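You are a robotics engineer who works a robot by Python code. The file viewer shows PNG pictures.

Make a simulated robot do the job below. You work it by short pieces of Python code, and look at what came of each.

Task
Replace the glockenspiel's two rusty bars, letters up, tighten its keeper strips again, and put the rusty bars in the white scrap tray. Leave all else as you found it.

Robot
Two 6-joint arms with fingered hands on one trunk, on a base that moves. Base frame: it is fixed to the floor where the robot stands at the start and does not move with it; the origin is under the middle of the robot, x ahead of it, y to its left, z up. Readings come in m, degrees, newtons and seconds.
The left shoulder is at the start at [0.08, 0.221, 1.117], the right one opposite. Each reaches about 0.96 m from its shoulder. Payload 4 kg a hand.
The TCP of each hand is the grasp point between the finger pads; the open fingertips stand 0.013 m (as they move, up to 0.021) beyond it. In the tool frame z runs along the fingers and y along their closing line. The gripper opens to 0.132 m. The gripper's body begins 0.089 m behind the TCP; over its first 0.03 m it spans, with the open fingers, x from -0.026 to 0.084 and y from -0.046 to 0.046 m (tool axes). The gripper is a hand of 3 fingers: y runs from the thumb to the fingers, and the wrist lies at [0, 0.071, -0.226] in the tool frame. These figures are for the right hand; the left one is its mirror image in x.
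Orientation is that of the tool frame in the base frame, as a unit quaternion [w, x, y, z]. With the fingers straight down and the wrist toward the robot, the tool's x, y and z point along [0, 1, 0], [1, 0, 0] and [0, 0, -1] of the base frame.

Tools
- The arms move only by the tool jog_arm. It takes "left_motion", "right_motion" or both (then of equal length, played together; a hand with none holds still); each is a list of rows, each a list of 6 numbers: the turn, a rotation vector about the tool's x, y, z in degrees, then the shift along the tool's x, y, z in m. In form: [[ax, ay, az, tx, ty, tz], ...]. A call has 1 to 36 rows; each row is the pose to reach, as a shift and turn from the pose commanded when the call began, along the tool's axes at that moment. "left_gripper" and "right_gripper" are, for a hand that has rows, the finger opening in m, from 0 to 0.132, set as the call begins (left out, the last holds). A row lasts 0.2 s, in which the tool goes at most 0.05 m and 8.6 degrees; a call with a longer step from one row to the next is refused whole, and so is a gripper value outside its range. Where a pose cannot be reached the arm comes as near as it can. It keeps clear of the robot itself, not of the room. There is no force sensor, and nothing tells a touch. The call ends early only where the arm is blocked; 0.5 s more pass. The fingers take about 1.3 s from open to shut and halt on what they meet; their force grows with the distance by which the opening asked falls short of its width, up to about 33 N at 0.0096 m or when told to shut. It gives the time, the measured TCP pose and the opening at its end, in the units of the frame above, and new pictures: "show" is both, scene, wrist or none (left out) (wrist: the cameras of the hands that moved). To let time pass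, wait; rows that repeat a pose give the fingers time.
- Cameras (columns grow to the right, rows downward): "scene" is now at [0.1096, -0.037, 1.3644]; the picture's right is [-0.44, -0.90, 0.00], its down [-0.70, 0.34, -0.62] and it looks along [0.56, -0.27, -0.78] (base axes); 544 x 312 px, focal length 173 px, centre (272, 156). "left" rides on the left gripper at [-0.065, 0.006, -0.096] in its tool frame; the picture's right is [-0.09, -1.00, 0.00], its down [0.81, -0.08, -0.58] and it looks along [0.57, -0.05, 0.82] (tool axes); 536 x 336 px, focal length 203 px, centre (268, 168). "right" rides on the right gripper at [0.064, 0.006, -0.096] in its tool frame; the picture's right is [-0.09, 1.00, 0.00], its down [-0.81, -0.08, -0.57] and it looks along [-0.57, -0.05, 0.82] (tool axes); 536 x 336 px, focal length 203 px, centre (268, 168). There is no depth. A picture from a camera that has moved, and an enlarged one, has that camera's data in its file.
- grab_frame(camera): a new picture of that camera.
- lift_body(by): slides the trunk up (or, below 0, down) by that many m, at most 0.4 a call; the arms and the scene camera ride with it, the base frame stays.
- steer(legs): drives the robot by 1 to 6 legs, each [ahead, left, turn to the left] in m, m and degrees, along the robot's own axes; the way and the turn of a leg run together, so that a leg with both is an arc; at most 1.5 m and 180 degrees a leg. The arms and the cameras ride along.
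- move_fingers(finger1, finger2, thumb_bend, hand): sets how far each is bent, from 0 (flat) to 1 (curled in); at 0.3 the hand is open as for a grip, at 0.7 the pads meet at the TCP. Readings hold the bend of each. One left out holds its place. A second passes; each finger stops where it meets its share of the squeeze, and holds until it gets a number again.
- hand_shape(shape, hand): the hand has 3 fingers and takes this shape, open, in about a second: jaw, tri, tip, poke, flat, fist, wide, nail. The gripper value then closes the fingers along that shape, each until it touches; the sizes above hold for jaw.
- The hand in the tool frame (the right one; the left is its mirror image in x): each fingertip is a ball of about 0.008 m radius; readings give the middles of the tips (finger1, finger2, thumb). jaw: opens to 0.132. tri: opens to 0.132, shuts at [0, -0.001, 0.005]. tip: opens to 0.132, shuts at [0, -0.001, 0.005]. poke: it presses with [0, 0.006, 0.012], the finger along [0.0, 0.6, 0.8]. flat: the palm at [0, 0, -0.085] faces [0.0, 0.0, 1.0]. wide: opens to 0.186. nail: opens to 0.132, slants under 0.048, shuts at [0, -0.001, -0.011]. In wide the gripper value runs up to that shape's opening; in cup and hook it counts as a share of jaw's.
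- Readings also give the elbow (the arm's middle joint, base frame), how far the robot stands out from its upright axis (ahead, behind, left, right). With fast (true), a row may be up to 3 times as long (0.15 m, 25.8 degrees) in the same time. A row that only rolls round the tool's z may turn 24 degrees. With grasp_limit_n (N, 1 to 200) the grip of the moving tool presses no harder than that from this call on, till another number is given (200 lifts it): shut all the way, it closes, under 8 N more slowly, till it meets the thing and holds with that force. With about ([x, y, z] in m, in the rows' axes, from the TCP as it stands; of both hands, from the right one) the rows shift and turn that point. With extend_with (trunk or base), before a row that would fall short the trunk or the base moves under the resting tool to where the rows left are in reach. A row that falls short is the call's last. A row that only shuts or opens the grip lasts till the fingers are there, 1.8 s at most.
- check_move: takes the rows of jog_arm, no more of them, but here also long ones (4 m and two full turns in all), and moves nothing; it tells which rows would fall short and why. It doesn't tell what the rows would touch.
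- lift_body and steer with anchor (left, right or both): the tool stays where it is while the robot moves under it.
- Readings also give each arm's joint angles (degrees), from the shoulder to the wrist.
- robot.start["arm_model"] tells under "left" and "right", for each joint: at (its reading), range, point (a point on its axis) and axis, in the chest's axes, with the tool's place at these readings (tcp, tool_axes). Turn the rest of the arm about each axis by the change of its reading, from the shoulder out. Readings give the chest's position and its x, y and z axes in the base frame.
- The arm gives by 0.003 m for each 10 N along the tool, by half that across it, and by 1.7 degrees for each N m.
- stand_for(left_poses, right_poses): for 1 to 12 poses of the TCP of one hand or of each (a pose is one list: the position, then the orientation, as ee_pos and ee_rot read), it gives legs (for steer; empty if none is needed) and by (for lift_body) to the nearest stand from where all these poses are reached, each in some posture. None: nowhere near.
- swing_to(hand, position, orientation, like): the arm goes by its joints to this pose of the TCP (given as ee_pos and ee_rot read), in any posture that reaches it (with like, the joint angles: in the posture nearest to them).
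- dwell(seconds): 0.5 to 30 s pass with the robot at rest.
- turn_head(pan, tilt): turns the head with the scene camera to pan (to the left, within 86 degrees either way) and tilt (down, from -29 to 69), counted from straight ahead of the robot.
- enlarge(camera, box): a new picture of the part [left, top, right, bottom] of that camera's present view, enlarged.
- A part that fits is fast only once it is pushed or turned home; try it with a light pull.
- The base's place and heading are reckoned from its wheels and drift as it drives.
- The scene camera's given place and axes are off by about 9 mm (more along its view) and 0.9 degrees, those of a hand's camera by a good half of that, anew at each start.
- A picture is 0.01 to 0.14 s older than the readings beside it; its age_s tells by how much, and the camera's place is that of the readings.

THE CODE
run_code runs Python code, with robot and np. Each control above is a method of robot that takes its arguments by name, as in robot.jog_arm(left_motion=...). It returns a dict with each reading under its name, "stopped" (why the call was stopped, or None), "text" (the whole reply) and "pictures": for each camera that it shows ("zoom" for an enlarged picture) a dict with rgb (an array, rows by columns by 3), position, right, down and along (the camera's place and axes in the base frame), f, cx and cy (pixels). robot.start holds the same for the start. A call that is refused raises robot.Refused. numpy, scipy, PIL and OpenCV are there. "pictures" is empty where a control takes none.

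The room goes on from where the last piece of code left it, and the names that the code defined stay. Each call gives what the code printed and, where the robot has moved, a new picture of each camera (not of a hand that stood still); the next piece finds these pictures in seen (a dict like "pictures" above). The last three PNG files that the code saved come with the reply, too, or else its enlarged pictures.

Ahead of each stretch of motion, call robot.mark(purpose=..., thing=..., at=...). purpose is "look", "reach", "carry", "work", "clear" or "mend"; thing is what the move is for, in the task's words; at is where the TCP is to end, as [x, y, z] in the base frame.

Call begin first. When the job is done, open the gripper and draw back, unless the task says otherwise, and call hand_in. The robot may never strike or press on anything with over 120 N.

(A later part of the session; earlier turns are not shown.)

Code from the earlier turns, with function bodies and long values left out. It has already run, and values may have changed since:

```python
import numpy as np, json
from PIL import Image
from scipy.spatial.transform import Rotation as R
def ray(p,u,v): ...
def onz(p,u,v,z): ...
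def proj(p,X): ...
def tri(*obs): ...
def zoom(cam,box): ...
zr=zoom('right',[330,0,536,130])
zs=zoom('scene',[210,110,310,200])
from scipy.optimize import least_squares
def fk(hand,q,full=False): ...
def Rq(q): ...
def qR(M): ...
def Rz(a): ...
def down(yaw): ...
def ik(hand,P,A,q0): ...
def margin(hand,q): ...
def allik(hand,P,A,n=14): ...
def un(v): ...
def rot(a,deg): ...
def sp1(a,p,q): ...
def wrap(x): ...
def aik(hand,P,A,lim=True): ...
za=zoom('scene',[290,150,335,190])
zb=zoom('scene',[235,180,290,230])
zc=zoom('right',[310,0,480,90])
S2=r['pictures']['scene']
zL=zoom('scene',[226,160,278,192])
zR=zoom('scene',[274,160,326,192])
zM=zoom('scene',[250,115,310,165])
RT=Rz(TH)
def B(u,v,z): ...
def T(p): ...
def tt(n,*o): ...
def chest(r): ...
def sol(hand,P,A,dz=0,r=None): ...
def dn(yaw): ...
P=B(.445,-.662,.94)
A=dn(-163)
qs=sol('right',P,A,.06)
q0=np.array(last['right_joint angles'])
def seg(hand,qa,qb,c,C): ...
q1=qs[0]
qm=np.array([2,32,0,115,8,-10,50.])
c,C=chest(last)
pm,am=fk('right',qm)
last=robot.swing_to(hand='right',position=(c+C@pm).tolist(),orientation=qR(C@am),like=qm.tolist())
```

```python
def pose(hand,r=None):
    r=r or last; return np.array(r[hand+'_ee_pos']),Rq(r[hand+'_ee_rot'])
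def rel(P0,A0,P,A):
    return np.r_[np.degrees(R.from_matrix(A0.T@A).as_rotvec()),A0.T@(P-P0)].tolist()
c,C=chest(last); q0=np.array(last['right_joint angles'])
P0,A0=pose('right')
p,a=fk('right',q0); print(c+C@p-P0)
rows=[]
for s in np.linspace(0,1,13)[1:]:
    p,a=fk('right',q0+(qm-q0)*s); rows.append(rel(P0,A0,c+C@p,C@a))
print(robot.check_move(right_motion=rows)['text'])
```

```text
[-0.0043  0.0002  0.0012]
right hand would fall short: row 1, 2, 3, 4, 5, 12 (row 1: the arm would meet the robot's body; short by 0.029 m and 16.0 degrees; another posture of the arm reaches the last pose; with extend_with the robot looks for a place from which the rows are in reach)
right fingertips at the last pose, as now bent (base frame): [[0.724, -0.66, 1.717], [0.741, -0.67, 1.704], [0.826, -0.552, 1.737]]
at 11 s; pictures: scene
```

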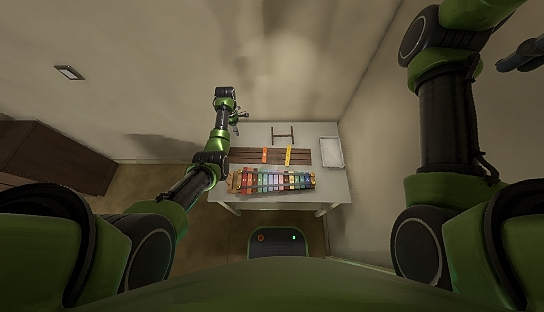

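```python
def jrows(hand,qlist,ns):
    P0,A0=pose(hand); c,C=chest(last); rows=[]; off=P0-(c+C@fk(hand,qlist[0])[0])
    for qa,qb,n in zip(qlist[:-1],qlist[1:],ns):
        for s in np.linspace(0,1,n+1)[1:]:
            p,a=fk(hand,qa+(qb-qa)*s); rows.append(rel(P0,A0,c+C@p+off,C@a))
    return rows
for qm in ([10,45,0,100,8,50,10],[10,30,0,105,8,30,30],[8,35,0,100,8,10,30],[8,30,0,105,8,-15,50]):
    qm=np.array(qm,float); print(qm,T(c+C@fk('right',qm)[0]),seg('right',q0,qm,c,C),seg('right',qm,q1,c,C))
    print(robot.check_move(right_motion=jrows('right',[q0,qm,q1],[14,18]))['text'])
```

```text
[ 10.  45.   0. 100.   8.  50.  10.] [ 0.4684 -0.7543  1.7624] [ 0.066 -0.754  0.468  1.68 ] [ 0.299 -0.837  0.733  0.939]
right hand would fall short: row 1, 2, 3, 4, 5, 21, 22 (row 1: the arm would meet the robot's body; short by 0.008 m and 8.0 degrees; another posture of the arm reaches the last pose; with extend_with the robot looks for a place from which the rows are in reach)
right fingertips at the last pose, as now bent (base frame): [[0.494, -0.618, 0.934], [0.483, -0.596, 0.934], [0.621, -0.539, 0.934]]
[ 10.  30.   0. 105.   8.  30.  30.] [ 0.5581 -0.7935  1.6919] [ 0.101 -0.793  0.558  1.68 ] [ 0.23  -0.834  0.718  0.939]
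right hand would fall short: row 1, 2, 3, 4, 5, 19, 20 (row 1: the arm would meet the robot's body; short by 0.01 m and 11.0 degrees; another posture of the arm reaches the last pose; with extend_with the robot looks for a place from which the rows are in reach)
right fingertips at the last pose, as now bent (base frame): [[0.494, -0.618, 0.934], [0.483, -0.596, 0.934], [0.621, -0.539, 0.934]]
[  8.  35.   0. 100.   8.  10.  30.] [ 0.6689 -0.7839  1.7054] [ 0.157 -0.784  0.669  1.68 ] [ 0.202 -0.817  0.756  0.939]
right hand would fall short: row 1, 2, 3, 4, 5, 16 (row 1: the arm would meet the robot's body; short by 0.017 m and 12.0 degrees; another posture of the arm reaches the last pose; with extend_with the robot looks for a place from which the rows are in reach)
right fingertips at the last pose, as now bent (base frame): [[0.494, -0.618, 0.934], [0.483, -0.596, 0.934], [0.621, -0.539, 0.934]]
[  8.  30.   0. 105.   8. -15.  50.] [ 0.7419 -0.8023  1.6192] [ 0.216 -0.802  0.742  1.619] [ 0.148 -0.811  0.765  0.939]
right hand would fall short: row 1, 2, 3, 4, 5, 13 (row 1: the arm would meet the robot's body; short by 0.023 m and 14.0 degrees; another posture of the arm reaches the last pose; with extend_with the robot looks for a place from which the rows are in reach)
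right fingertips at the last pose, as now bent (base frame): [[0.494, -0.618, 0.934], [0.483, -0.596, 0.934], [0.621, -0.539, 0.934]]
at 11 s; pictures: scene
```

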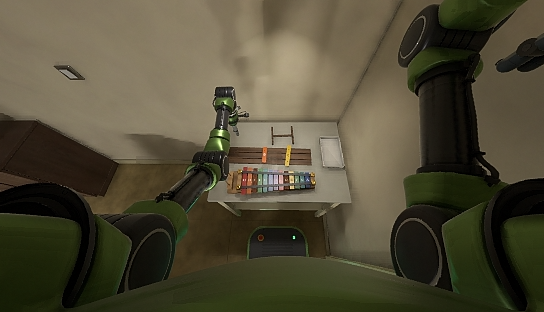

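```python
from scipy.interpolate import CubicSpline, PchipInterpolator
def resample(fn,n0=400,dp=0.047,da=8.2):
    # fn(s)->(P,A), s in 0..1 ; rows spaced evenly within the step limits
    ps=[fn(s) for s in np.linspace(0,1,n0+1)]
    cost=[0]
    for (p,a),(p2,a2) in zip(ps[:-1],ps[1:]):
        cost.append(cost[-1]+max(np.linalg.norm(p2-p)/dp,np.degrees(R.from_matrix(a.T@a2).magnitude())/da,1e-9))
    n=max(1,int(np.ceil(cost[-1])))
    return [fn(s) for s in np.interp(np.linspace(0,cost[-1],n+1)[1:],cost,np.linspace(0,1,n0+1))]
def jpath(hand,ql):
    P0,A0=pose(hand); c,C=chest(last); off=P0-(c+C@fk(hand,ql[0])[0])
    sp=PchipInterpolator(np.linspace(0,1,len(ql)),np.array(ql))
    def fn(s):
        p,a=fk(hand,sp(s)); return c+C@p+off,C@a
    ps=resample(fn); return ps,[rel(P0,A0,*x) for x in ps]
for qa,qm in (([10,65,0,100,8,100,-8],[0,15,0,100,8,22,30]),([8,60,0,100,8,95,-5],[-3,10,0,100,8,22,30]),([8,60,0,100,8,95,-5],[-3,18,0,90,8,20,30])):
    qa=np.array(qa,float);qm=np.array(qm,float)
    ps,rows=jpath('right',[q0,qa,qm]); X=np.array([T(p) for p,a in ps])
    print(len(rows),X.min(0),X.max(0),X[-1],seg('right',qm,q1,c,C))
    print(robot.check_move(right_motion=rows)['text'])
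```

```text
24 [ 0.2464 -0.7229  1.5199] [ 0.6608 -0.6905  1.7135] [ 0.6608 -0.7101  1.5199] [ 0.164 -0.761  0.714  0.939]
right hand would fall short: row 24 (row 24: joint 5 at its end (1 is at the shoulder); short by 0.033 m and 292.0 degrees; another posture of the arm reaches the last pose; with extend_with the robot looks for a place from which the rows are in reach)
right fingertips at the last pose, as now bent (base frame): [[0.705, -0.62, 1.525], [0.719, -0.637, 1.514], [0.833, -0.542, 1.529]]
24 [ 0.2468 -0.7071  1.4717] [ 0.6584 -0.6812  1.7078] [ 0.6584 -0.6812  1.4717] [ 0.153 -0.743  0.703  0.939]
right hand would fall short: row 23, 24 (row 23: joint 5 at its end (1 is at the shoulder); short by 0.032 m and 291.0 degrees; another posture of the arm reaches the last pose; with extend_with the robot looks for a place from which the rows are in reach)
right fingertips at the last pose, as now bent (base frame): [[0.701, -0.595, 1.483], [0.714, -0.612, 1.471], [0.824, -0.51, 1.475]]
25 [ 0.2467 -0.7092  1.4696] [ 0.7241 -0.6771  1.6975] [ 0.7241 -0.6771  1.4696] [ 0.151 -0.743  0.746  0.939]
right hand would fall short: row 24, 25 (row 24: the arm is stretched; short by 0.035 m and 308.0 degrees; another posture of the arm reaches the last pose; with extend_with the robot looks for a place from which the rows are in reach)
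right fingertips at the last pose, as now bent (base frame): [[0.766, -0.58, 1.486], [0.778, -0.596, 1.474], [0.887, -0.495, 1.468]]
at 11 s; pictures: scene
```

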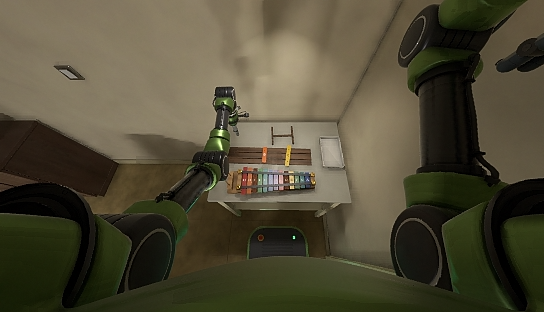

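```python
def mkrows(P0,A0,ps):
    rows=[];prev=np.zeros(3)
    for P,A in ps:
        w=np.array(rel(P0,A0,P,A)); v=w[:3]; n=np.linalg.norm(v)
        if n>1e-6:
            v=min((v*(n+360*k)/n for k in (-1,0,1)),key=lambda x:np.linalg.norm(x-prev))
        prev=v; rows.append([float(x) for x in np.r_[v,w[3:]]])
    return rows
qa=np.array([8,60,0,100,8,95,-5.]);qm=np.array([-3,10,0,100,8,22,30.])
ps,_=jpath('right',[q0,qa,qm]); rows=mkrows(*pose('right'),ps)
ck=robot.check_move(right_motion=rows)['text']; print(ck)
if 'short' not in ck:
    robot.mark(purpose='reach',thing='keeper strip thumb nut (near right)',at=P.tolist())
    last=robot.jog_arm(right_motion=rows,right_gripper=0.06)
    print(last['stopped'],last['right_joint angles'])
    last=robot.swing_to(hand='right',position=P.tolist(),orientation=qR(A),like=q1.tolist())
    print(last['text'])
```

```text
every row is in reach
right fingertips at the last pose, as now bent (base frame): [[0.701, -0.595, 1.483], [0.714, -0.612, 1.471], [0.824, -0.51, 1.475]]
None [-3.3, 9.7, 0.0, 100.8, 8.7, 21.5, 29.0]
Traceback (most recent call last):
  File "code20", line 17, in <module>
    last=robot.swing_to(hand='right',position=P.tolist(),orientation=qR(A),like=q1.tolist())
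Refused: it found no way there; nothing moved
at 17 s; pictures: scene, right
```

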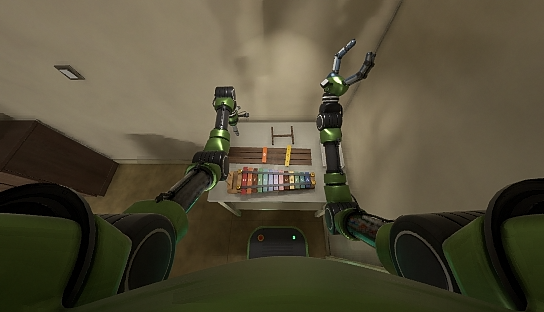

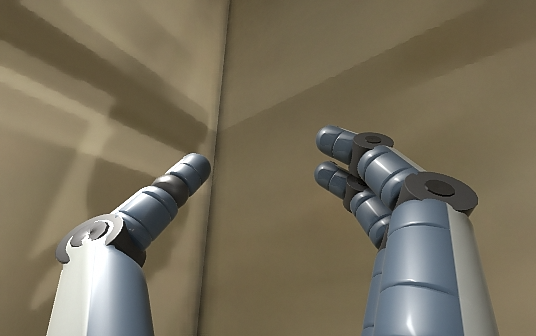

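```python
qn=np.array(last['right_joint angles'])
for qmid in ([-1,3,0,102,8.7,-15,50],[0,0,0,103,8.7,-25,45],[0,0,0,103,20,-25,70]):
    ps,_=jpath('right',[qn,np.array(qmid,float),q1]); rows=mkrows(*pose('right'),ps)
    X=np.array([T(p) for p,a in ps]);print(len(rows),X.min(0),X.max(0),X[-1])
    print(robot.check_move(right_motion=rows)['text'])
```

```text
22 [ 0.4472 -0.73    0.9365] [ 0.7234 -0.6616  1.4518] [ 0.4472 -0.6616  0.9365]
right hand would fall short: row 4 (row 4: the arm can't take that pose from this posture; short by 0.024 m and 5.0 degrees; another posture of the arm reaches the last pose; with extend_with the robot looks for a place from which the rows are in reach)
right fingertips at the last pose, as now bent (base frame): [[0.531, -0.603, 0.93], [0.52, -0.582, 0.93], [0.594, -0.558, 0.932]]
23 [ 0.4472 -0.7324  0.9365] [ 0.7216 -0.6616  1.449 ] [ 0.4472 -0.6616  0.9365]
every row is in reach
right fingertips at the last pose, as now bent (base frame): [[0.531, -0.603, 0.93], [0.52, -0.582, 0.93], [0.594, -0.558, 0.932]]
21 [ 0.4472 -0.7019  0.9365] [ 0.7269 -0.6616  1.4488] [ 0.4472 -0.6616  0.9365]
every row is in reach
right fingertips at the last pose, as now bent (base frame): [[0.531, -0.603, 0.93], [0.52, -0.582, 0.93], [0.594, -0.558, 0.932]]
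at 17 s; pictures: scene
```

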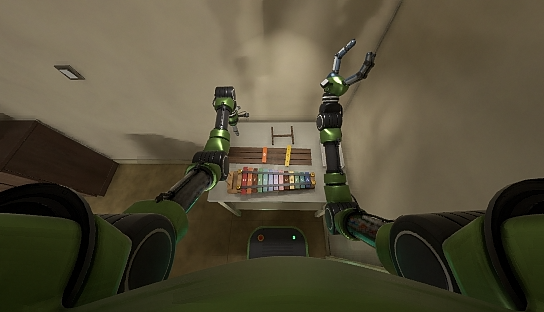

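```python
robot.mark(purpose='reach',thing='keeper strip thumb nut (near right)',at=P.tolist())
last=robot.jog_arm(right_motion=rows,right_gripper=0.06)
print(last['text'])
W1=robot.grab_frame(camera='right')['pictures']['right']
print(proj(W1,B(.45,-.662,.83)),proj(W1,B(.5,-.662,.83)))
```

```text
time: 23.4
left_ee_pos: [0.7734, -0.0663, 1.0271]
left_ee_rot: [0.158, 0.624, 0.742, 0.188]
left_grip_width: 0.132
left_shape: jaw
left_bend: [0.3, 0.3, 0.3]
left_fingertips: [[-0.0123, 0.0742, 0.0046], [0.0115, 0.0737, 0.0046], [0.0001, -0.0745, 0.0039]]
left_joint angles: [0.0, 37.1, 0.0, 55.9, 0.0, -104.3, 0.0]
left_elbow: [0.3851, -0.1355, 1.2825]
right_ee_pos: [0.5613, -0.5756, 0.9359]
right_ee_rot: [0.0, 0.853, -0.521, 0.0]
right_grip_width: 0.0597
right_shape: jaw
right_bend: [0.52, 0.52, 0.52]
right_fingertips: [[0.0127, 0.0378, 0.0056], [-0.0118, 0.0385, 0.0056], [-0.0002, -0.0391, 0.0039]]
right_joint angles: [8.9, -14.8, 0.0, 107.4, 19.8, -57.2, 148.3]
right_elbow: [0.1514, -0.6134, 1.1861]
right joints allow a turn about the tool's z of: [10.0, -90.0]
trunk travel left (down, up): [-0.81, 0.03]
robot x, y, heading: [0.0946, -0.4102, 10.0]
stands out: [0.807, 0.29, 0.292, 0.334]
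chest position: [0.0975, -0.4097, 1.557]
chest axes: [[0.9852, 0.1712, -0.0025], [-0.1712, 0.9852, 0.0001], [0.0024, 0.0004, 1.0]]
head pan, tilt: [-0.1, 62.1]
[270.0596 105.6779] [219.3454  95.1883]
at 23 s; pictures: scene, right
```

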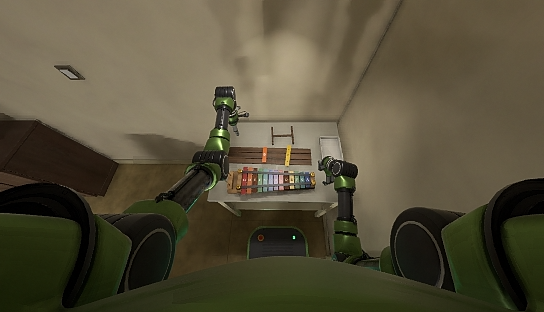

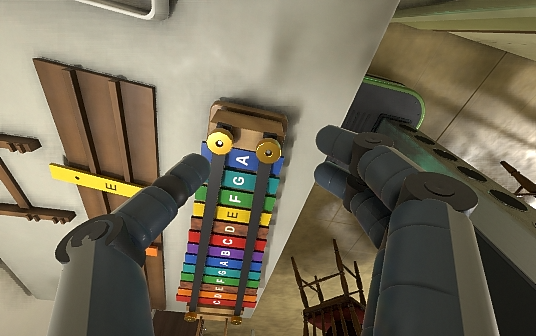

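```python
print({a:b for a,b in W1.items() if a!='rgb'})
w1=zoom('right',[195,105,295,175])
w1b=zoom('right',[160,265,270,335])
s3=zoom('scene',[274,160,326,192])
print(w1['f'],{a:b for a,b in s3.items() if a!='rgb'})
```

```text
{'position': array([ 0.5847, -0.6337,  1.0306]), 'right': array([-0.9286, -0.3709,  0.0021]), 'down': array([-0.3022,  0.7598,  0.5755]), 'along': array([-0.2151,  0.5339, -0.8177]), 'f': 203.1, 'cx': 268.0, 'cy': 168.0, 'age_s': 0.039}
974.9 {'position': array([ 0.1968, -0.3916,  1.7899]), 'right': array([ 0.1701, -0.9854, -0.0001]), 'down': array([-0.8717, -0.1504, -0.4665]), 'along': array([ 0.4597,  0.0794, -0.8845]), 'f': 1689.0, 'cx': -1.0, 'cy': -39.0, 'age_s': 0.026}
at 23 s; pictures: 057_zoom.png, 058_zoom.png, 059_zoom.png
```

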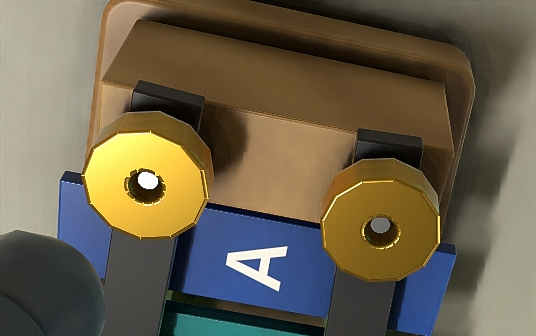

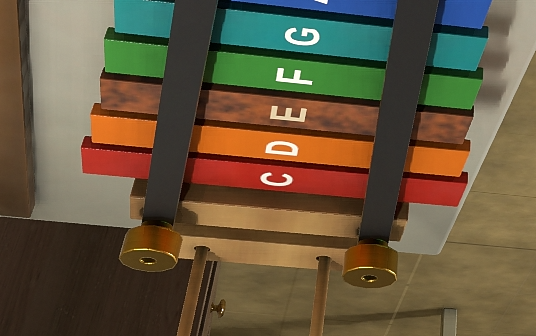

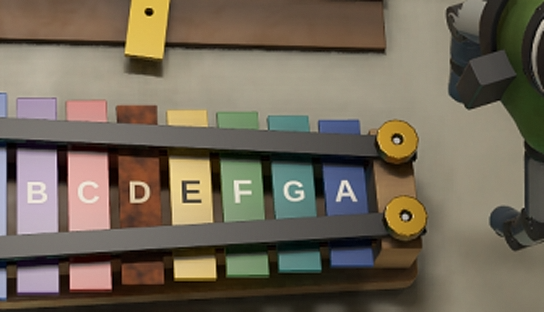

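```python
tt('FR',(w1,146,186),(s3,397,139))
tt('NR',(w1,381,232),(s3,405,216))
tt('FR',(w1,146,186),(zR,416,102))
tt('FL',(w1b,148,260),(zL,130,68))
tt('NL',(w1b,369,278),(zL,114,230))
tt('A',(w1,258,268),(s3,346,191))
tt('E',(w1b,288,114),(zL,288,160))
tt('C',(w1b,277,179),(zL,180,160))
for z in (.82,.83,.84,.85):
    print(z,T(onz(w1,146,186,z)),T(onz(w1,381,232,z)),T(onz(w1b,148,260,z)),T(onz(w1b,369,278,z)))
```

```text
FR [ 0.4848 -0.6468  0.894 ] [[10.3, -2.1], [-0.8, -2.8]]
NR [ 0.4436 -0.6454  0.8892] [[27.7, -10.2], [-4.8, -7.8]]
FR [ 0.4847 -0.6453  0.8906] [[14.5, -3.4], [-1.4, -4.2]]
FL [ 0.5154 -0.2343  0.8741] [[9.8, -4.1], [-0.2, -6.8]]
NL [ 0.4234 -0.2332  0.8736] [[12.6, -5.4], [-1.6, -10.2]]
A [ 0.4643 -0.6195  0.8692] [[15.9, -4.5], [-2.2, -5.3]]
E [ 0.469  -0.3217  0.8523] [[9.8, -3.6], [-0.9, -6.7]]
C [ 0.4696 -0.2618  0.8515] [[9.1, -3.6], [-0.8, -6.8]]
0.82 [ 0.4976 -0.603   0.82  ] [ 0.4389 -0.6019  0.82  ] [ 0.5378 -0.0577  0.82  ] [ 0.415  -0.0556  0.82  ]
0.83 [ 0.4961 -0.6089  0.83  ] [ 0.4401 -0.6078  0.83  ] [ 0.5344 -0.0894  0.83  ] [ 0.4174 -0.0874  0.83  ]
0.84 [ 0.4946 -0.6147  0.84  ] [ 0.4414 -0.6136  0.84  ] [ 0.531  -0.1211  0.84  ] [ 0.4198 -0.1192  0.84  ]
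0.85 [ 0.4931 -0.6205  0.85  ] [ 0.4427 -0.6195  0.85  ] [ 0.5276 -0.1528  0.85  ] [ 0.4222 -0.151   0.85  ]
at 23 s; pictures: none, as the robot has not moved
```

```python
w1c=zoom('right',[40,140,160,215])
w1d=zoom('right',[175,180,295,255])
w1e=zoom('right',[150,115,360,215])
```

```text
at 23 s; pictures: 060_zoom.png, 061_zoom.png, 062_zoom.png
```

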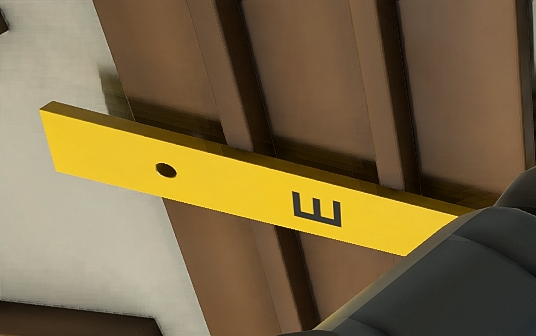

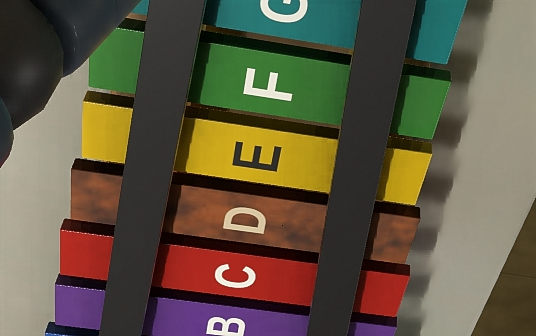

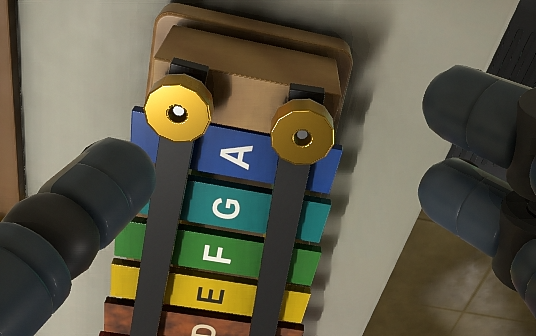

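```python
P0,A0=pose('right')
for t in last['right_fingertips']: print(proj(w1e,P0+A0@np.array(t)))
OBS=[]  # (name, pic, cam, epoch, u, v, sigma_px)
def add(n,*lst):
    for p,cam,ep,u,v in lst: OBS.append((n,p,cam,ep,u,v))
s0=lambda p,u,v:(p,'scene',0,u,v); s1=lambda p,u,v:(p,'scene',1,u,v); r0=lambda p,u,v:(p,'right',0,u,v); r1=lambda p,u,v:(p,'right',1,u,v); l1=lambda p,u,v:(p,'left',1,u,v)
add('FL',s0(zs,220,151),s0(zb,224,98),s1(zL,130,68),r1(w1b,148,260))
add('NL',s0(zs,267,210),s0(zb,285,183),s1(zL,114,230),r1(w1b,369,278))
add('FR',s0(za,281,90),s1(zR,416,102),s1(s3,397,139),r1(w1,146,186))
add('NR',s0(za,323,128),s1(zR,426,182),s1(s3,405,216),r1(w1,381,232))
add('C',s0(zs,267,178),s0(zb,282,133),s1(zL,180,160),r1(w1b,277,179))
add('E',s0(zs,311,154),s0(zb,339,95),s1(zL,288,160),r1(w1b,288,114),r0(zr,215,33),r0(zc,121,60))
add('F',s0(zs,331,142),s0(zb,365,76),s1(zL,341,160),r1(w1b,294,76),r0(zr,211,80),r0(zc,121,92))
add('G',s0(zs,352,130),s0(zb,391,58),s1(zL,396,160),r1(w1b,302,36),r0(zr,206,125),r0(zc,122,125))
add('Ahi',s0(za,272,143),s1(zR,362,157),s1(s3,346,191),r1(w1,258,268))
add('Dhi',s0(zs,431,85),s0(za,156,222),s1(zR,144,158),s1(s3,139,192),r1(w1d,244,220))
add('Ehi',s0(za,186,201),s1(zR,199,158),s1(s3,191,192),r1(w1d,257,156))
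add('nDn',s0(zs,277,80),r0(zr,385,48),r0(zc,248,72),s1(zM,170,248))
add('nDf',s0(zs,253,54),r0(zr,474,26),r0(zc,308,56),s1(zM,173,190))
add('nEn',s0(za,60,122),r0(zc,227,213),s1(zM,321,262),s1(s3,149,12))
add('nEf',s0(za,11,51),r0(zc,297,204),s1(zM,330,186),r1(w1c,166,170))
add('nE',s0(zs,355,24),s0(za,36,86),r0(zc,262,210),s1(zM,326,223),r1(w1c,317,209))
add('mal1',s0(zs,149,103),s0(zb,153,86)); add('mal2',s0(zs,183,146),s0(zb,195,149))
KN={}  # known points
CAL={'scene':np.zeros(6),'right':np.zeros(6),'left':np.zeros(6),'odo':np.zeros(3)}
def corr(p,cam,ep=1,cal=None):
    cal=cal or CAL; M=np.array([p['right'],p['down'],p['along']]).T; e=cal[cam]
    pos=np.array(p['position'])+M@e[3:]; M=M@R.from_rotvec(e[:3]).as_matrix()
    if ep==0:
        o=cal['odo']; Q=Rz(np.degrees(o[2])); pos=Q@pos+[o[0],o[1],0]; M=Q@M
    return dict(position=pos,right=M[:,0],down=M[:,1],along=M[:,2],f=p['f'],cx=p['cx'],cy=p['cy'])
PT={}
def ba(verbose=True):
    names=sorted({o[0] for o in OBS if o[0] not in KN})
    X0=[PT[n] if n in PT else tri(*[(corr(p,c,e),u,v) for m,p,c,e,u,v in OBS if m==n])[0] for n in names]
    def unpack(x): return {'scene':x[:6],'right':x[6:12],'left':x[12:18],'odo':x[18:21]},dict(zip(names,x[21:].reshape(-1,3)))
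    def f(x):
        cal,pt=unpack(x); pt={**pt,**KN}; res=[]; cache={}
        for n,p,c,e,u,v in OBS:
            if id(p) not in cache: cache[id(p)]=corr(p,c,e,cal)
            res+=list((proj(cache[id(p)],pt[n])-[u+.5,v+.5])/np.hypot(1.2,p['f']*0.0012))
        res+=list(cal['scene']/([.009]*3+[.005,.005,.008]))
        for h in('right','left'): res+=list(cal[h]/([.0055]*3+[.003,.003,.004]))
        res+=list(cal['odo']/[.01,.01,.015])
        return np.array(res)
    s=least_squares(f,np.r_[CAL['scene'],CAL['right'],CAL['left'],CAL['odo'],np.ravel(X0)],loss='soft_l1',x_scale=.01)
    cal,pt=unpack(s.x); CAL.update(cal); PT.update(pt)
    sd=np.sqrt(np.diag(np.linalg.inv(s.jac.T@s.jac)))[21:].reshape(-1,3)
    if verbose:
        print('rms',np.sqrt(np.mean(s.fun**2)),CAL)
        for n,d in zip(names,sd): print(n,T(PT[n]),d)
        for o,e in zip(OBS,s.fun[:2*len(OBS)].reshape(-1,2)):
            if np.abs(e).max()>2.2: print('  out',o[0],o[2],o[4:],e)
ba()
```

```text
[474.6486  81.389 ]
[467.5314 176.0896]
[131.3731 165.6096]
rms 0.4775053954286971 {'scene': array([-0.0129, -0.0207,  0.0125, -0.0094, -0.0079, -0.0178]), 'right': array([ 0.0072,  0.008 , -0.0025,  0.0027, -0.0019,  0.0015]), 'left': array([ 0., -0.,  0.,  0., -0.,  0.]), 'odo': array([ 0.0046,  0.0042, -0.0083])}
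Ahi [ 0.4634 -0.5984  0.8329] [0.0011 0.0017 0.005 ]
C [ 0.467  -0.2251  0.832 ] [0.0027 0.0032 0.0046]
Dhi [ 0.4653 -0.4739  0.8317] [0.0014 0.0021 0.0046]
E [ 0.4664 -0.2872  0.8319] [0.0023 0.0027 0.0045]
Ehi [ 0.4648 -0.5054  0.8316] [0.0013 0.0021 0.0047]
F [ 0.4667 -0.3178  0.8313] [0.0022 0.0026 0.0045]
FL [ 0.516  -0.1967  0.8565] [0.003  0.0034 0.0045]
FR [ 0.4879 -0.6277  0.8551] [0.0014 0.0018 0.005 ]
G [ 0.4661 -0.3496  0.8317] [0.002  0.0025 0.0045]
NL [ 0.4184 -0.1958  0.8569] [0.0029 0.0032 0.0045]
NR [ 0.44   -0.6273  0.8557] [0.001  0.0015 0.0049]
mal1 [ 0.4968 -0.1348  0.9922] [0.0052 0.0039 0.0066]
mal2 [ 0.4331 -0.1343  0.9939] [0.0049 0.0038 0.0069]
nDf [ 0.6836 -0.3414  0.8013] [0.0039 0.0034 0.0056]
nDn [ 0.6176 -0.3384  0.8027] [0.0036 0.0031 0.0058]
nE [ 0.6427 -0.4951  0.8019] [0.0023 0.0028 0.0048]
nEf [ 0.6865 -0.5009  0.8004] [0.0027 0.0031 0.0049]
nEn [ 0.6001 -0.4876  0.8017] [0.0035 0.0029 0.0075]
at 23 s; pictures: none, as the robot has not moved
```

```python
import cv2
def show(p,name,pts=(),circ=(),scale=2,cam=None):
    im=cv2.resize(np.ascontiguousarray(p['rgb']),None,fx=scale,fy=scale,interpolation=cv2.INTER_CUBIC)
    q=corr(p,cam) if cam else p
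    for X in pts:
        u,v=proj(q,X)*scale; cv2.drawMarker(im,(int(u),int(v)),(255,0,255),cv2.MARKER_CROSS,10,1)
    for X,rad in circ:
        d=np.array(X)-q['position']; n=np.linalg.norm(d); d/=n; e1=un(np.cross(d,[0.3,0.2,1])); e2=np.cross(d,e1)
        pl=[proj(q,np.array(X)+rad*(np.cos(a)*e1+np.sin(a)*e2))*scale for a in np.linspace(0,2*np.pi,40)]
        cv2.polylines(im,[np.int32(pl)],True,(0,255,0),1)
    Image.fromarray(im).save(name)
tips=[P0+A0@np.array(t) for t in last['right_fingertips']]
ta=zoom('right',[290,115,390,205]); tb=zoom('right',[150,140,250,205])
show(ta,'a.png',tips,[(t,.008) for t in tips],cam='right'); show(tb,'b.png',tips,[(t,.008) for t in tips],cam='right')
print(ta['f'],tb['f'],[proj(corr(ta,'right'),t) for t in tips[:2]],proj(corr(tb,'right'),tips[2]))
```

```text
758.3 1049.9 [array([231.0378,  77.6637]), array([222.2561, 216.1471])] [237.6087 147.2931]
at 23 s; pictures: a.png, b.png
```

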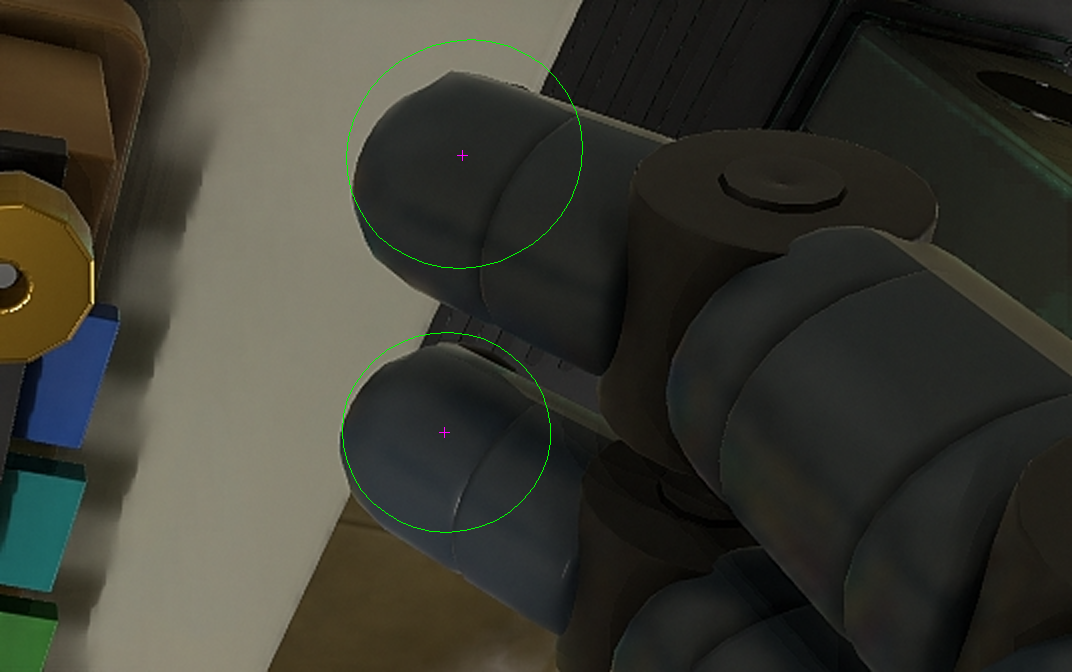

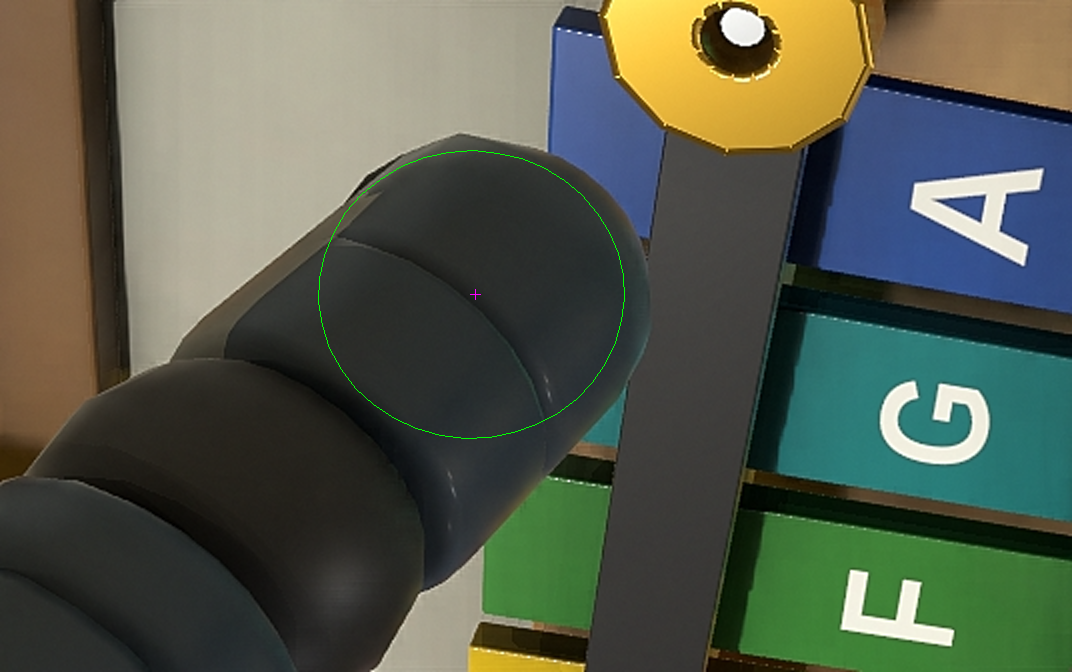

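```python
for n,t,pic,uv in [('kf1',(.012,.038,.0052),ta,(234,92)),('kf2',(-.012,.038,.0052),ta,(222,221)),('kth',(0,-.039,.004),tb,(240,148))]:
    KN[n]=P0+A0@np.array(t); add(n,r1(pic,*uv))
ba()
cw=corr(w1,'right'); zt_=PT['NR'][2]
print('dia',np.linalg.norm(onz(cw,321,225,zt_)-onz(cw,441,240,zt_)),'bore',np.linalg.norm(onz(cw,365,230,zt_)-onz(cw,397,234,zt_)))
for n,hand in [('NR','right'),('FR','right'),('NL','left'),('FL','left')]:
  for dz,du in ((0,0),(.03,0),(.03,.03),(.0,.05),(.03,.05)):
    Pn=PT[n]+B(du,0,0.002)
    print(n,dz,du,''.join('#' if sol(hand,Pn,dn(y),dz) else '.' for y in range(-180,180,10)),[round(q[5]) for q in aik(hand,chest(last)[1].T@(Pn-chest(last)[0]-[0,0,dz]),chest(last)[1].T@dn(0),False)])
```

```text
rms 0.545606085968992 {'scene': array([-0.0121, -0.0221,  0.011 , -0.009 , -0.0067, -0.0189]), 'right': array([ 0.0065,  0.0098, -0.0043,  0.0022, -0.0025,  0.0015]), 'left': array([-0.,  0.,  0., -0., -0.,  0.]), 'odo': array([ 0.004 ,  0.0044, -0.0085])}
Ahi [ 0.4636 -0.598   0.8316] [0.0005 0.0011 0.0019]
C [ 0.4663 -0.224   0.8314] [0.0018 0.002  0.0015]
Dhi [ 0.4652 -0.4733  0.8308] [0.0009 0.0014 0.0014]
E [ 0.4659 -0.2862  0.8312] [0.0015 0.0016 0.0014]
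Ehi [ 0.4648 -0.5048  0.8306] [0.0008 0.0013 0.0015]
F [ 0.4662 -0.3168  0.8306] [0.0014 0.0015 0.0014]
FL [ 0.5153 -0.1954  0.856 ] [0.0018 0.0022 0.0015]
FR [ 0.4883 -0.6273  0.8538] [0.0004 0.0011 0.0019]
G [ 0.4657 -0.3486  0.831 ] [0.0013 0.0015 0.0013]
NL [ 0.4174 -0.1947  0.8564] [0.002  0.002  0.0015]
NR [ 0.4401 -0.627   0.8544] [0.0005 0.0009 0.0018]
mal1 [ 0.4957 -0.1333  0.992 ] [0.0046 0.0025 0.0052]
mal2 [ 0.432  -0.133   0.9936] [0.0043 0.0025 0.0056]
nDf [ 0.6832 -0.3399  0.801 ] [0.0034 0.002  0.0037]
nDn [ 0.6172 -0.3371  0.8023] [0.0032 0.0019 0.0039]
nE [ 0.6431 -0.4943  0.801 ] [0.001  0.0017 0.0016]
nEf [ 0.6871 -0.5     0.7994] [0.0013 0.0018 0.0017]
nEn [ 0.6002 -0.4866  0.801 ] [0.0032 0.0018 0.0061]
  out kf1 right (234, 92) [ 0.4005 -3.3862]
dia 0.02505218293385634 bore 0.006678066482677944
NR 0 0 .###############......############## [-118, 118]
NR 0.03 0 .################################### [-112, 112]
NR 0.03 0.03 .################################### [-110, 110]
NR 0.0 0.05 .################################### [-115, 115]
NR 0.03 0.05 .################################### [-108, 108]
FR 0 0 .################################### [-115, 115]
FR 0.03 0 .################################### [-108, 108]
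FR 0.03 0.03 .################################### [-104, 104]
FR 0.0 0.05 .################################### [-109, 109]
FR 0.03 0.05 .################################### [-98, 98]
NL 0 0 .##############.......############## [-119, 119]
NL 0.03 0 .################################### [-114, 114]
NL 0.03 0.03 .################################### [-112, 112]
NL 0.0 0.05 .###############.....############### [-117, 117]
NL 0.03 0.05 .################################### [-111, 111]
FL 0 0 .################################### [-113, 113]
FL 0.03 0 .################################### [-105, 105]
FL 0.03 0.03 .################################### [-96, 96]
FL 0.0 0.05 .################################### [-103, 103]
FL 0.03 0.05 .#############.........############# []
at 23 s; pictures: none, as the robot has not moved
```

```python
from scipy.spatial.transform import Slerp
CMD={}
def sync(hand): CMD[hand]=pose(hand)
def lin(a,b):
    (P0,A0),(P1,A1)=a,b; w=R.from_matrix(A0.T@A1).as_rotvec()
    return lambda s:(P0+(P1-P0)*s,A0@R.from_rotvec(w*s).as_matrix())
def rep(hand):
    P,A=pose(hand); Pc,Ac=CMD[hand]; y=RT.T@A[:,1]
    print(hand,'T',T(P),'yaw %.1f'%np.degrees(np.arctan2(y[1],y[0])),'err mm',np.round(T(P-Pc)*1000,1),'deg',np.round(np.degrees(R.from_matrix(A@Ac.T).as_rotvec()),1),'grip',last[hand+'_grip_width'],'q',last[hand+'_joint angles'],'STOP %s'%last['stopped'] if last['stopped'] else '')
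def run(paths,grip=None,check=True,**kw):
    global last
    args={}; n=max(len(p) for p in paths.values())
    for h,ps in paths.items():
        ps=list(ps)+[ps[-1]]*(n-len(ps)); args[h+'_motion']=mkrows(*CMD[h],ps)
    if check:
        ck=robot.check_move(**args)['text']
        if 'short' in ck: raise Exception(ck)
    for h,g in (grip or {}).items(): args[h+'_gripper']=g
    last=robot.jog_arm(**args,**kw)
    for h,ps in paths.items(): CMD[h]=ps[-1]; rep(h)
    if last['stopped']: print(last['text']); raise Exception('stopped: '+str(last['stopped']))
    return last
def lift(by):
    global last
    z0=last['chest position'][2]; last=robot.lift_body(by=by); print('chest',z0,last['chest position'],last['stopped'])
    for h in('left','right'): sync(h)
robot.mark(purpose='reach',thing='keeper strip thumb nut (near right)',at=(PT['NR']+[0,0,.003]).tolist())
lift(0.029)
run({'right':resample(lin(CMD['right'],(PT['NR']+[0,0,.032],dn(-145))),dp=.03)},{'right':0.038})
print(last['right_fingertips'],last['trunk travel left (down, up)'])
def zat(cam,X,half=50):
    p=robot.grab_frame(camera=cam)['pictures'][cam]; u,v=proj(corr(p,cam),X); H,W=p['rgb'].shape[:2]
    hv=half*H/W; l=int(np.clip(u-half,0,W-2*half)); t=int(np.clip(v-hv,0,H-2*hv))
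    return zoom(cam,[l,t,int(l+2*half),int(t+2*hv)])
w2=zat('right',(PT['NR']+PT['FR'])/2,75)
print(proj(corr(w2,'right'),PT['NR']),proj(corr(w2,'right'),PT['FR']),proj(corr(w2,'right'),PT['Ahi']))
```

```text
chest 1.557 [0.0958, -0.4078, 1.5875] None
right T [ 0.4423 -0.6259  0.8864] yaw -145.0 err mm [ 2.2  1.1 -0. ] deg [ 0.1 -0.  -0. ] grip 0.0365 q [5.3, -13.1, 0.0, 92.7, 32.2, -51.6, 125.8] 
[[0.0116, 0.0259, 0.005], [-0.0121, 0.0254, 0.0045], [0.0002, -0.0253, 0.0032]] [-0.839, 0.001]
[383.7087 228.1272] [144.8786 101.8803] [232.0397 234.0169]
at 26 s; pictures: scene, right, left, 069_zoom.png
```

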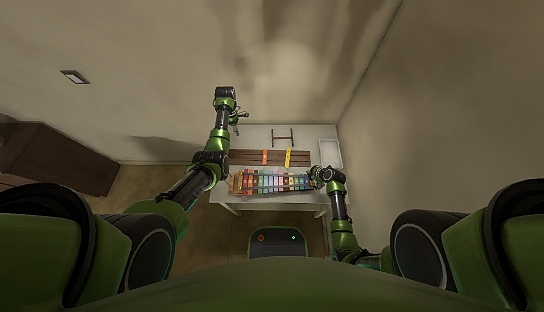

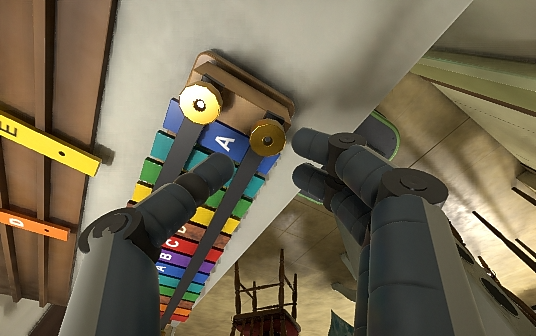

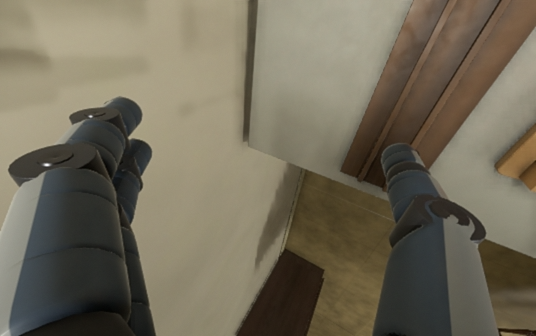

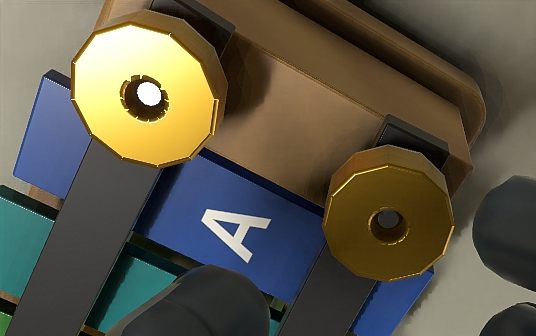

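```python
add('NR',r1(w2,389,226)); add('FR',r1(w2,145,98)); add('Ahi',r1(w2,236,235))
w2b=zoom('right',[240,108,300,162])
def bright(p,name,g=0.5,scale=2):
    im=(255*(p['rgb']/255.)**g).astype(np.uint8); Image.fromarray(cv2.resize(im,None,fx=scale,fy=scale,interpolation=cv2.INTER_CUBIC)).save(name)
bright(w2b,'a.png')
w2c=zoom('right',[140,270,220,336]); bright(w2c,'b.png')
w2d=zoom('right',[0,100,130,250]); bright(w2d,'c.png',.8)
print(w2b['f'],w2b['rgb'].shape)
```

```text
1263.8 (336, 536, 3)
at 26 s; pictures: a.png, b.png, c.png
```

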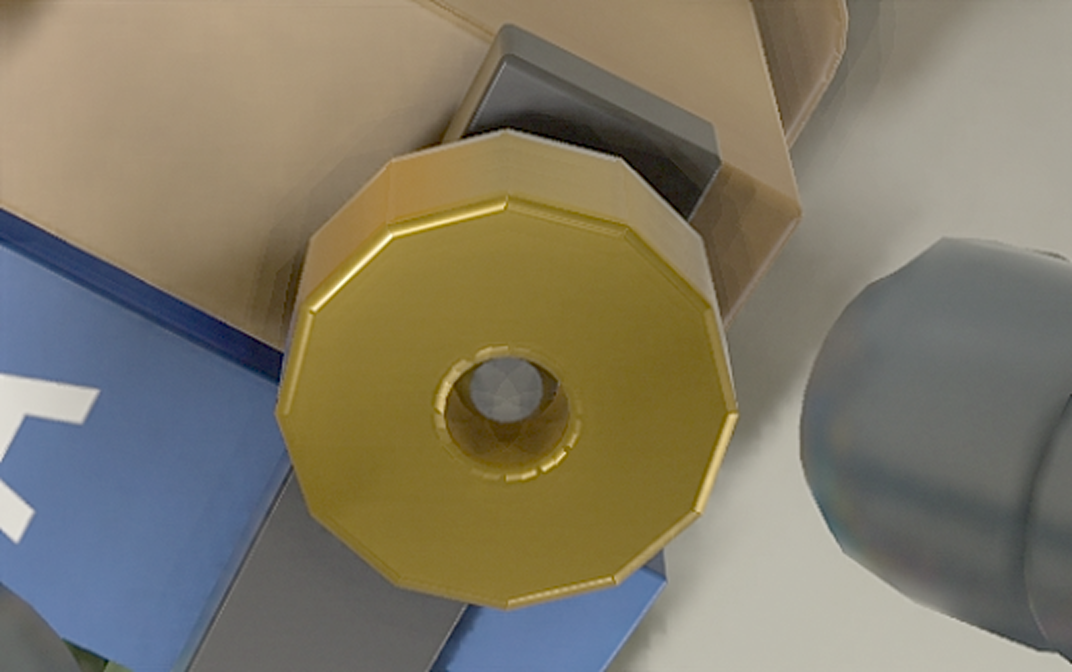

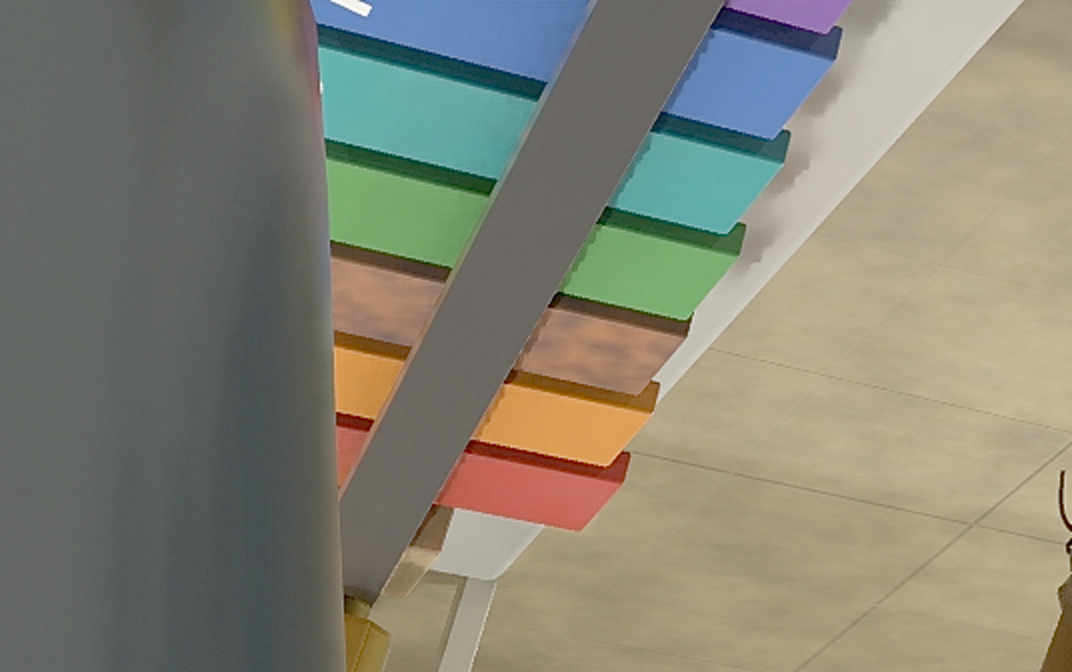

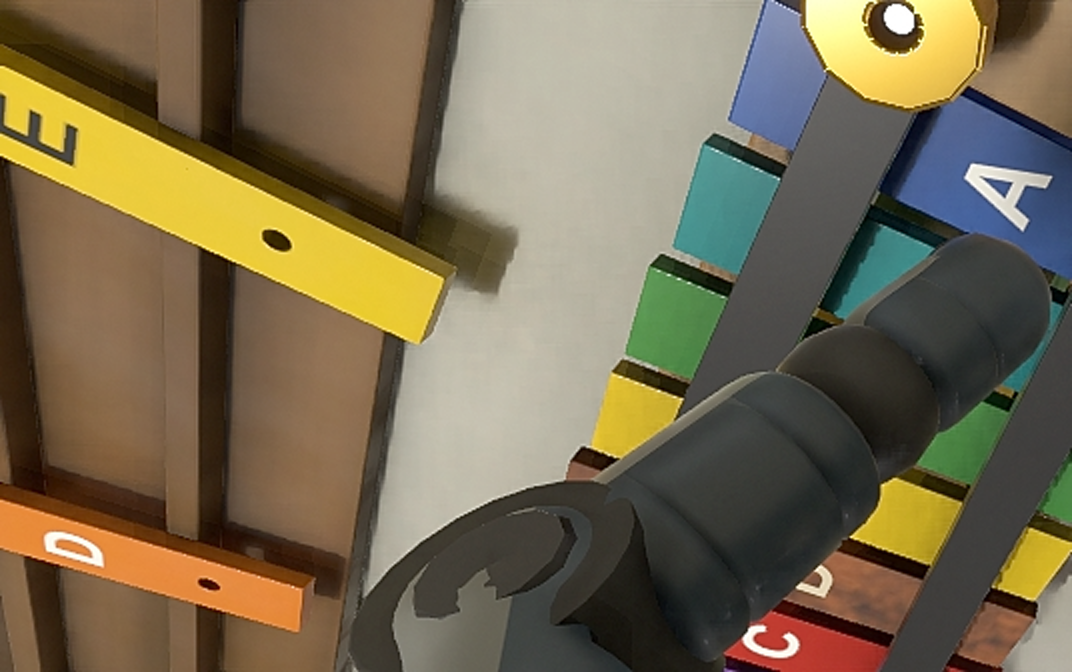

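```python
add('NR',r1(w2b,253.5,206)); add('nEn',r1(w2d,138,120)); add('nDn',r1(w2d,104.5,292)); add('nE',r1(w2d,18,65))
ba(False)
for n in('NR','FR','Ahi','nEn','nDn','nE','nEf'): print(n,T(PT[n]))
bright(w1,'a.png')
cw=corr(w2b,'right')
def below(cw,top,uv):
    s=least_squares(lambda h:proj(cw,top-[0,0,h[0]])-uv,[0.005]); return s.x[0],s.fun
top=onz(cw,254,97,PT['NR'][2]); print('nut rim height',below(cw,top,[253,64]))
print('stud top below',below(cw,onz(cw,253.5,206,PT['NR'][2]),[253,194.5]))
for z in(.836,.838,.84,.842):
    a,b=onz(cw,252.5,28.5,z),onz(cw,360,81.5,z); print(z,T(a),T(b),np.linalg.norm(a-b),below(cw,a,[253,12]))
print('dia',np.linalg.norm(onz(cw,138,206,PT['NR'][2])-onz(cw,369,206,PT['NR'][2])))
print('bore',np.linalg.norm(onz(cw,222,206,PT['NR'][2])-onz(cw,285,206,PT['NR'][2])),'stud',np.linalg.norm(onz(cw,235,194,PT['NR'][2]-.003)-onz(cw,271,194,PT['NR'][2]-.003)))
```

```text
NR [ 0.4398 -0.6283  0.8556]
FR [ 0.4883 -0.6281  0.8547]
Ahi [ 0.463  -0.5987  0.8329]
nEn [ 0.5996 -0.4871  0.8014]
nDn [ 0.617  -0.3374  0.8016]
nE [ 0.6423 -0.4944  0.8021]
nEf [ 0.6865 -0.5003  0.8003]
nut rim height (np.float64(0.009251450701698614), array([ 0.6369, -0.0069]))
stud top below (np.float64(0.0027863058490412555), array([ 0.4009, -0.0034]))
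0.836 [ 0.4465 -0.6396  0.836 ] [ 0.4321 -0.6405  0.836 ] 0.014422201215832944 (np.float64(0.005713276189572595), array([-0.6645,  0.0062]))
0.838 [ 0.4468 -0.6403  0.838 ] [ 0.4326 -0.6411  0.838 ] 0.014221786069201261 (np.float64(0.0056338828246206745), array([-0.6645,  0.0062]))
0.84 [ 0.4472 -0.6409  0.84  ] [ 0.4332 -0.6417  0.84  ] 0.014021370922569712 (np.float64(0.0055544894436969075), array([-0.6645,  0.0062]))
0.842 [ 0.4476 -0.6415  0.842 ] [ 0.4338 -0.6423  0.842 ] 0.013820955775938028 (np.float64(0.005475096085614191), array([-0.6645,  0.0062]))
dia 0.025388829090815017
bore 0.006924224243003304 stud 0.004027651947941849
at 26 s; pictures: a.png
```

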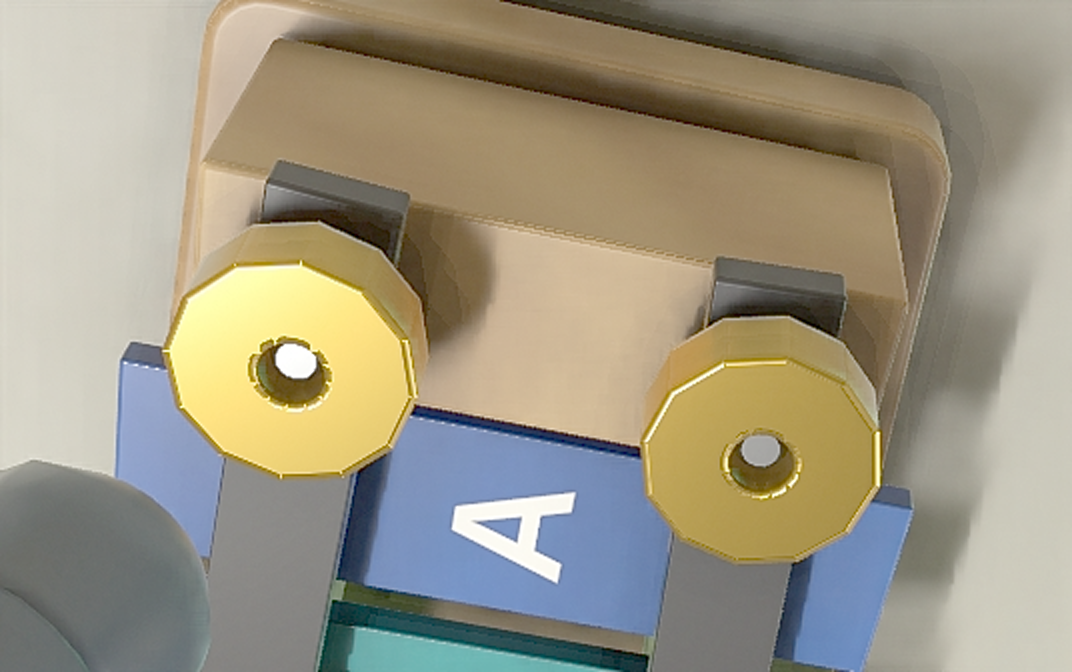

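```python
ZN=0.8555
NUT={'NR':onz(corr(w2b,'right'),254,206.5,ZN)}
print(T(NUT['NR']))
OFF=np.array([0,0.002,0])
def nutpose(c,yaw,dz=0.0015):
    A=dn(yaw); return c+[0,0,dz]-A@OFF,A
sync('right')
robot.mark(purpose='reach',thing='keeper strip thumb nut (near right)',at=nutpose(NUT['NR'],-145)[0].tolist())
a=nutpose(NUT['NR'],-145,.018); b=nutpose(NUT['NR'],-145)
run({'right':[a]+resample(lin(a,b),dp=.009)})
w3=zat('right',NUT['NR'],75)
run({'right':[b]},{'right':0.0},grasp_limit_n=18)
print(last['right_fingertips'],last['right_bend'])
w4=zat('right',NUT['NR'],75)
print(proj(corr(w3,'right'),NUT['NR']),proj(corr(w4,'right'),NUT['NR']))
```

```text
[ 0.4398 -0.6284  0.8555]
right T [ 0.4402 -0.629   0.8579] yaw -144.9 err mm [-1.3 -1.8  0.9] deg [0.  0.1 0.1] grip 0.0382 q [5.7, -11.7, 0.0, 86.5, 34.6, -48.0, 121.7] 
right T [ 0.4406 -0.6288  0.8574] yaw -144.9 err mm [-0.9 -1.5  0.4] deg [0.  0.1 0.1] grip 0.0178 q [5.6, -11.7, 0.0, 86.5, 34.5, -47.9, 121.8] 
[[0.0112, 0.0139, 0.0054], [-0.0121, 0.0152, 0.0051], [-0.0004, -0.0154, 0.0031]] [0.66, 0.66, 0.64]
[270.2431 168.7588] [269.7925 171.1149]
at 28 s; pictures: scene, right, 077_zoom.png, 081_zoom.png
```

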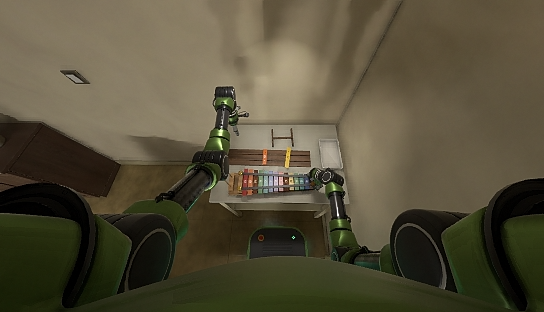

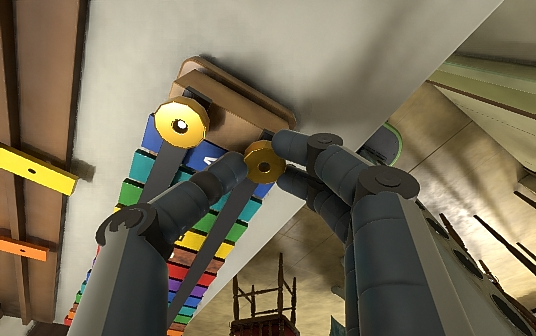

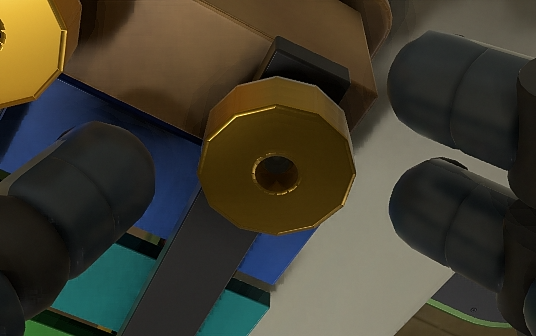

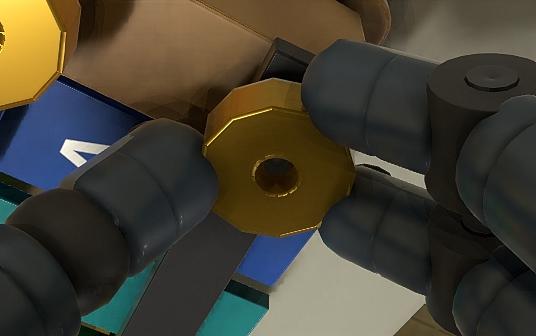

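```python
def crop(p,box,name,scale=4,g=.55):
    im=(255*(p['rgb'][box[1]:box[3],box[0]:box[2]]/255.)**g).astype(np.uint8)
    Image.fromarray(cv2.resize(im,None,fx=scale,fy=scale,interpolation=cv2.INTER_CUBIC)).save(name)
crop(w3,(180,60,380,250),'a.png')
P0,A0=pose('right'); tips=[P0+A0@np.array(t) for t in last['right_fingertips']]
w5=zat('right',NUT['NR'],48); w5=dict(w5,rgb=(255*(w5['rgb']/255.)**.55).astype(np.uint8))
show(w5,'b.png',tips+[NUT['NR']],[(t,.008) for t in tips],cam='right')
```

```text
at 28 s; pictures: a.png, b.png
```

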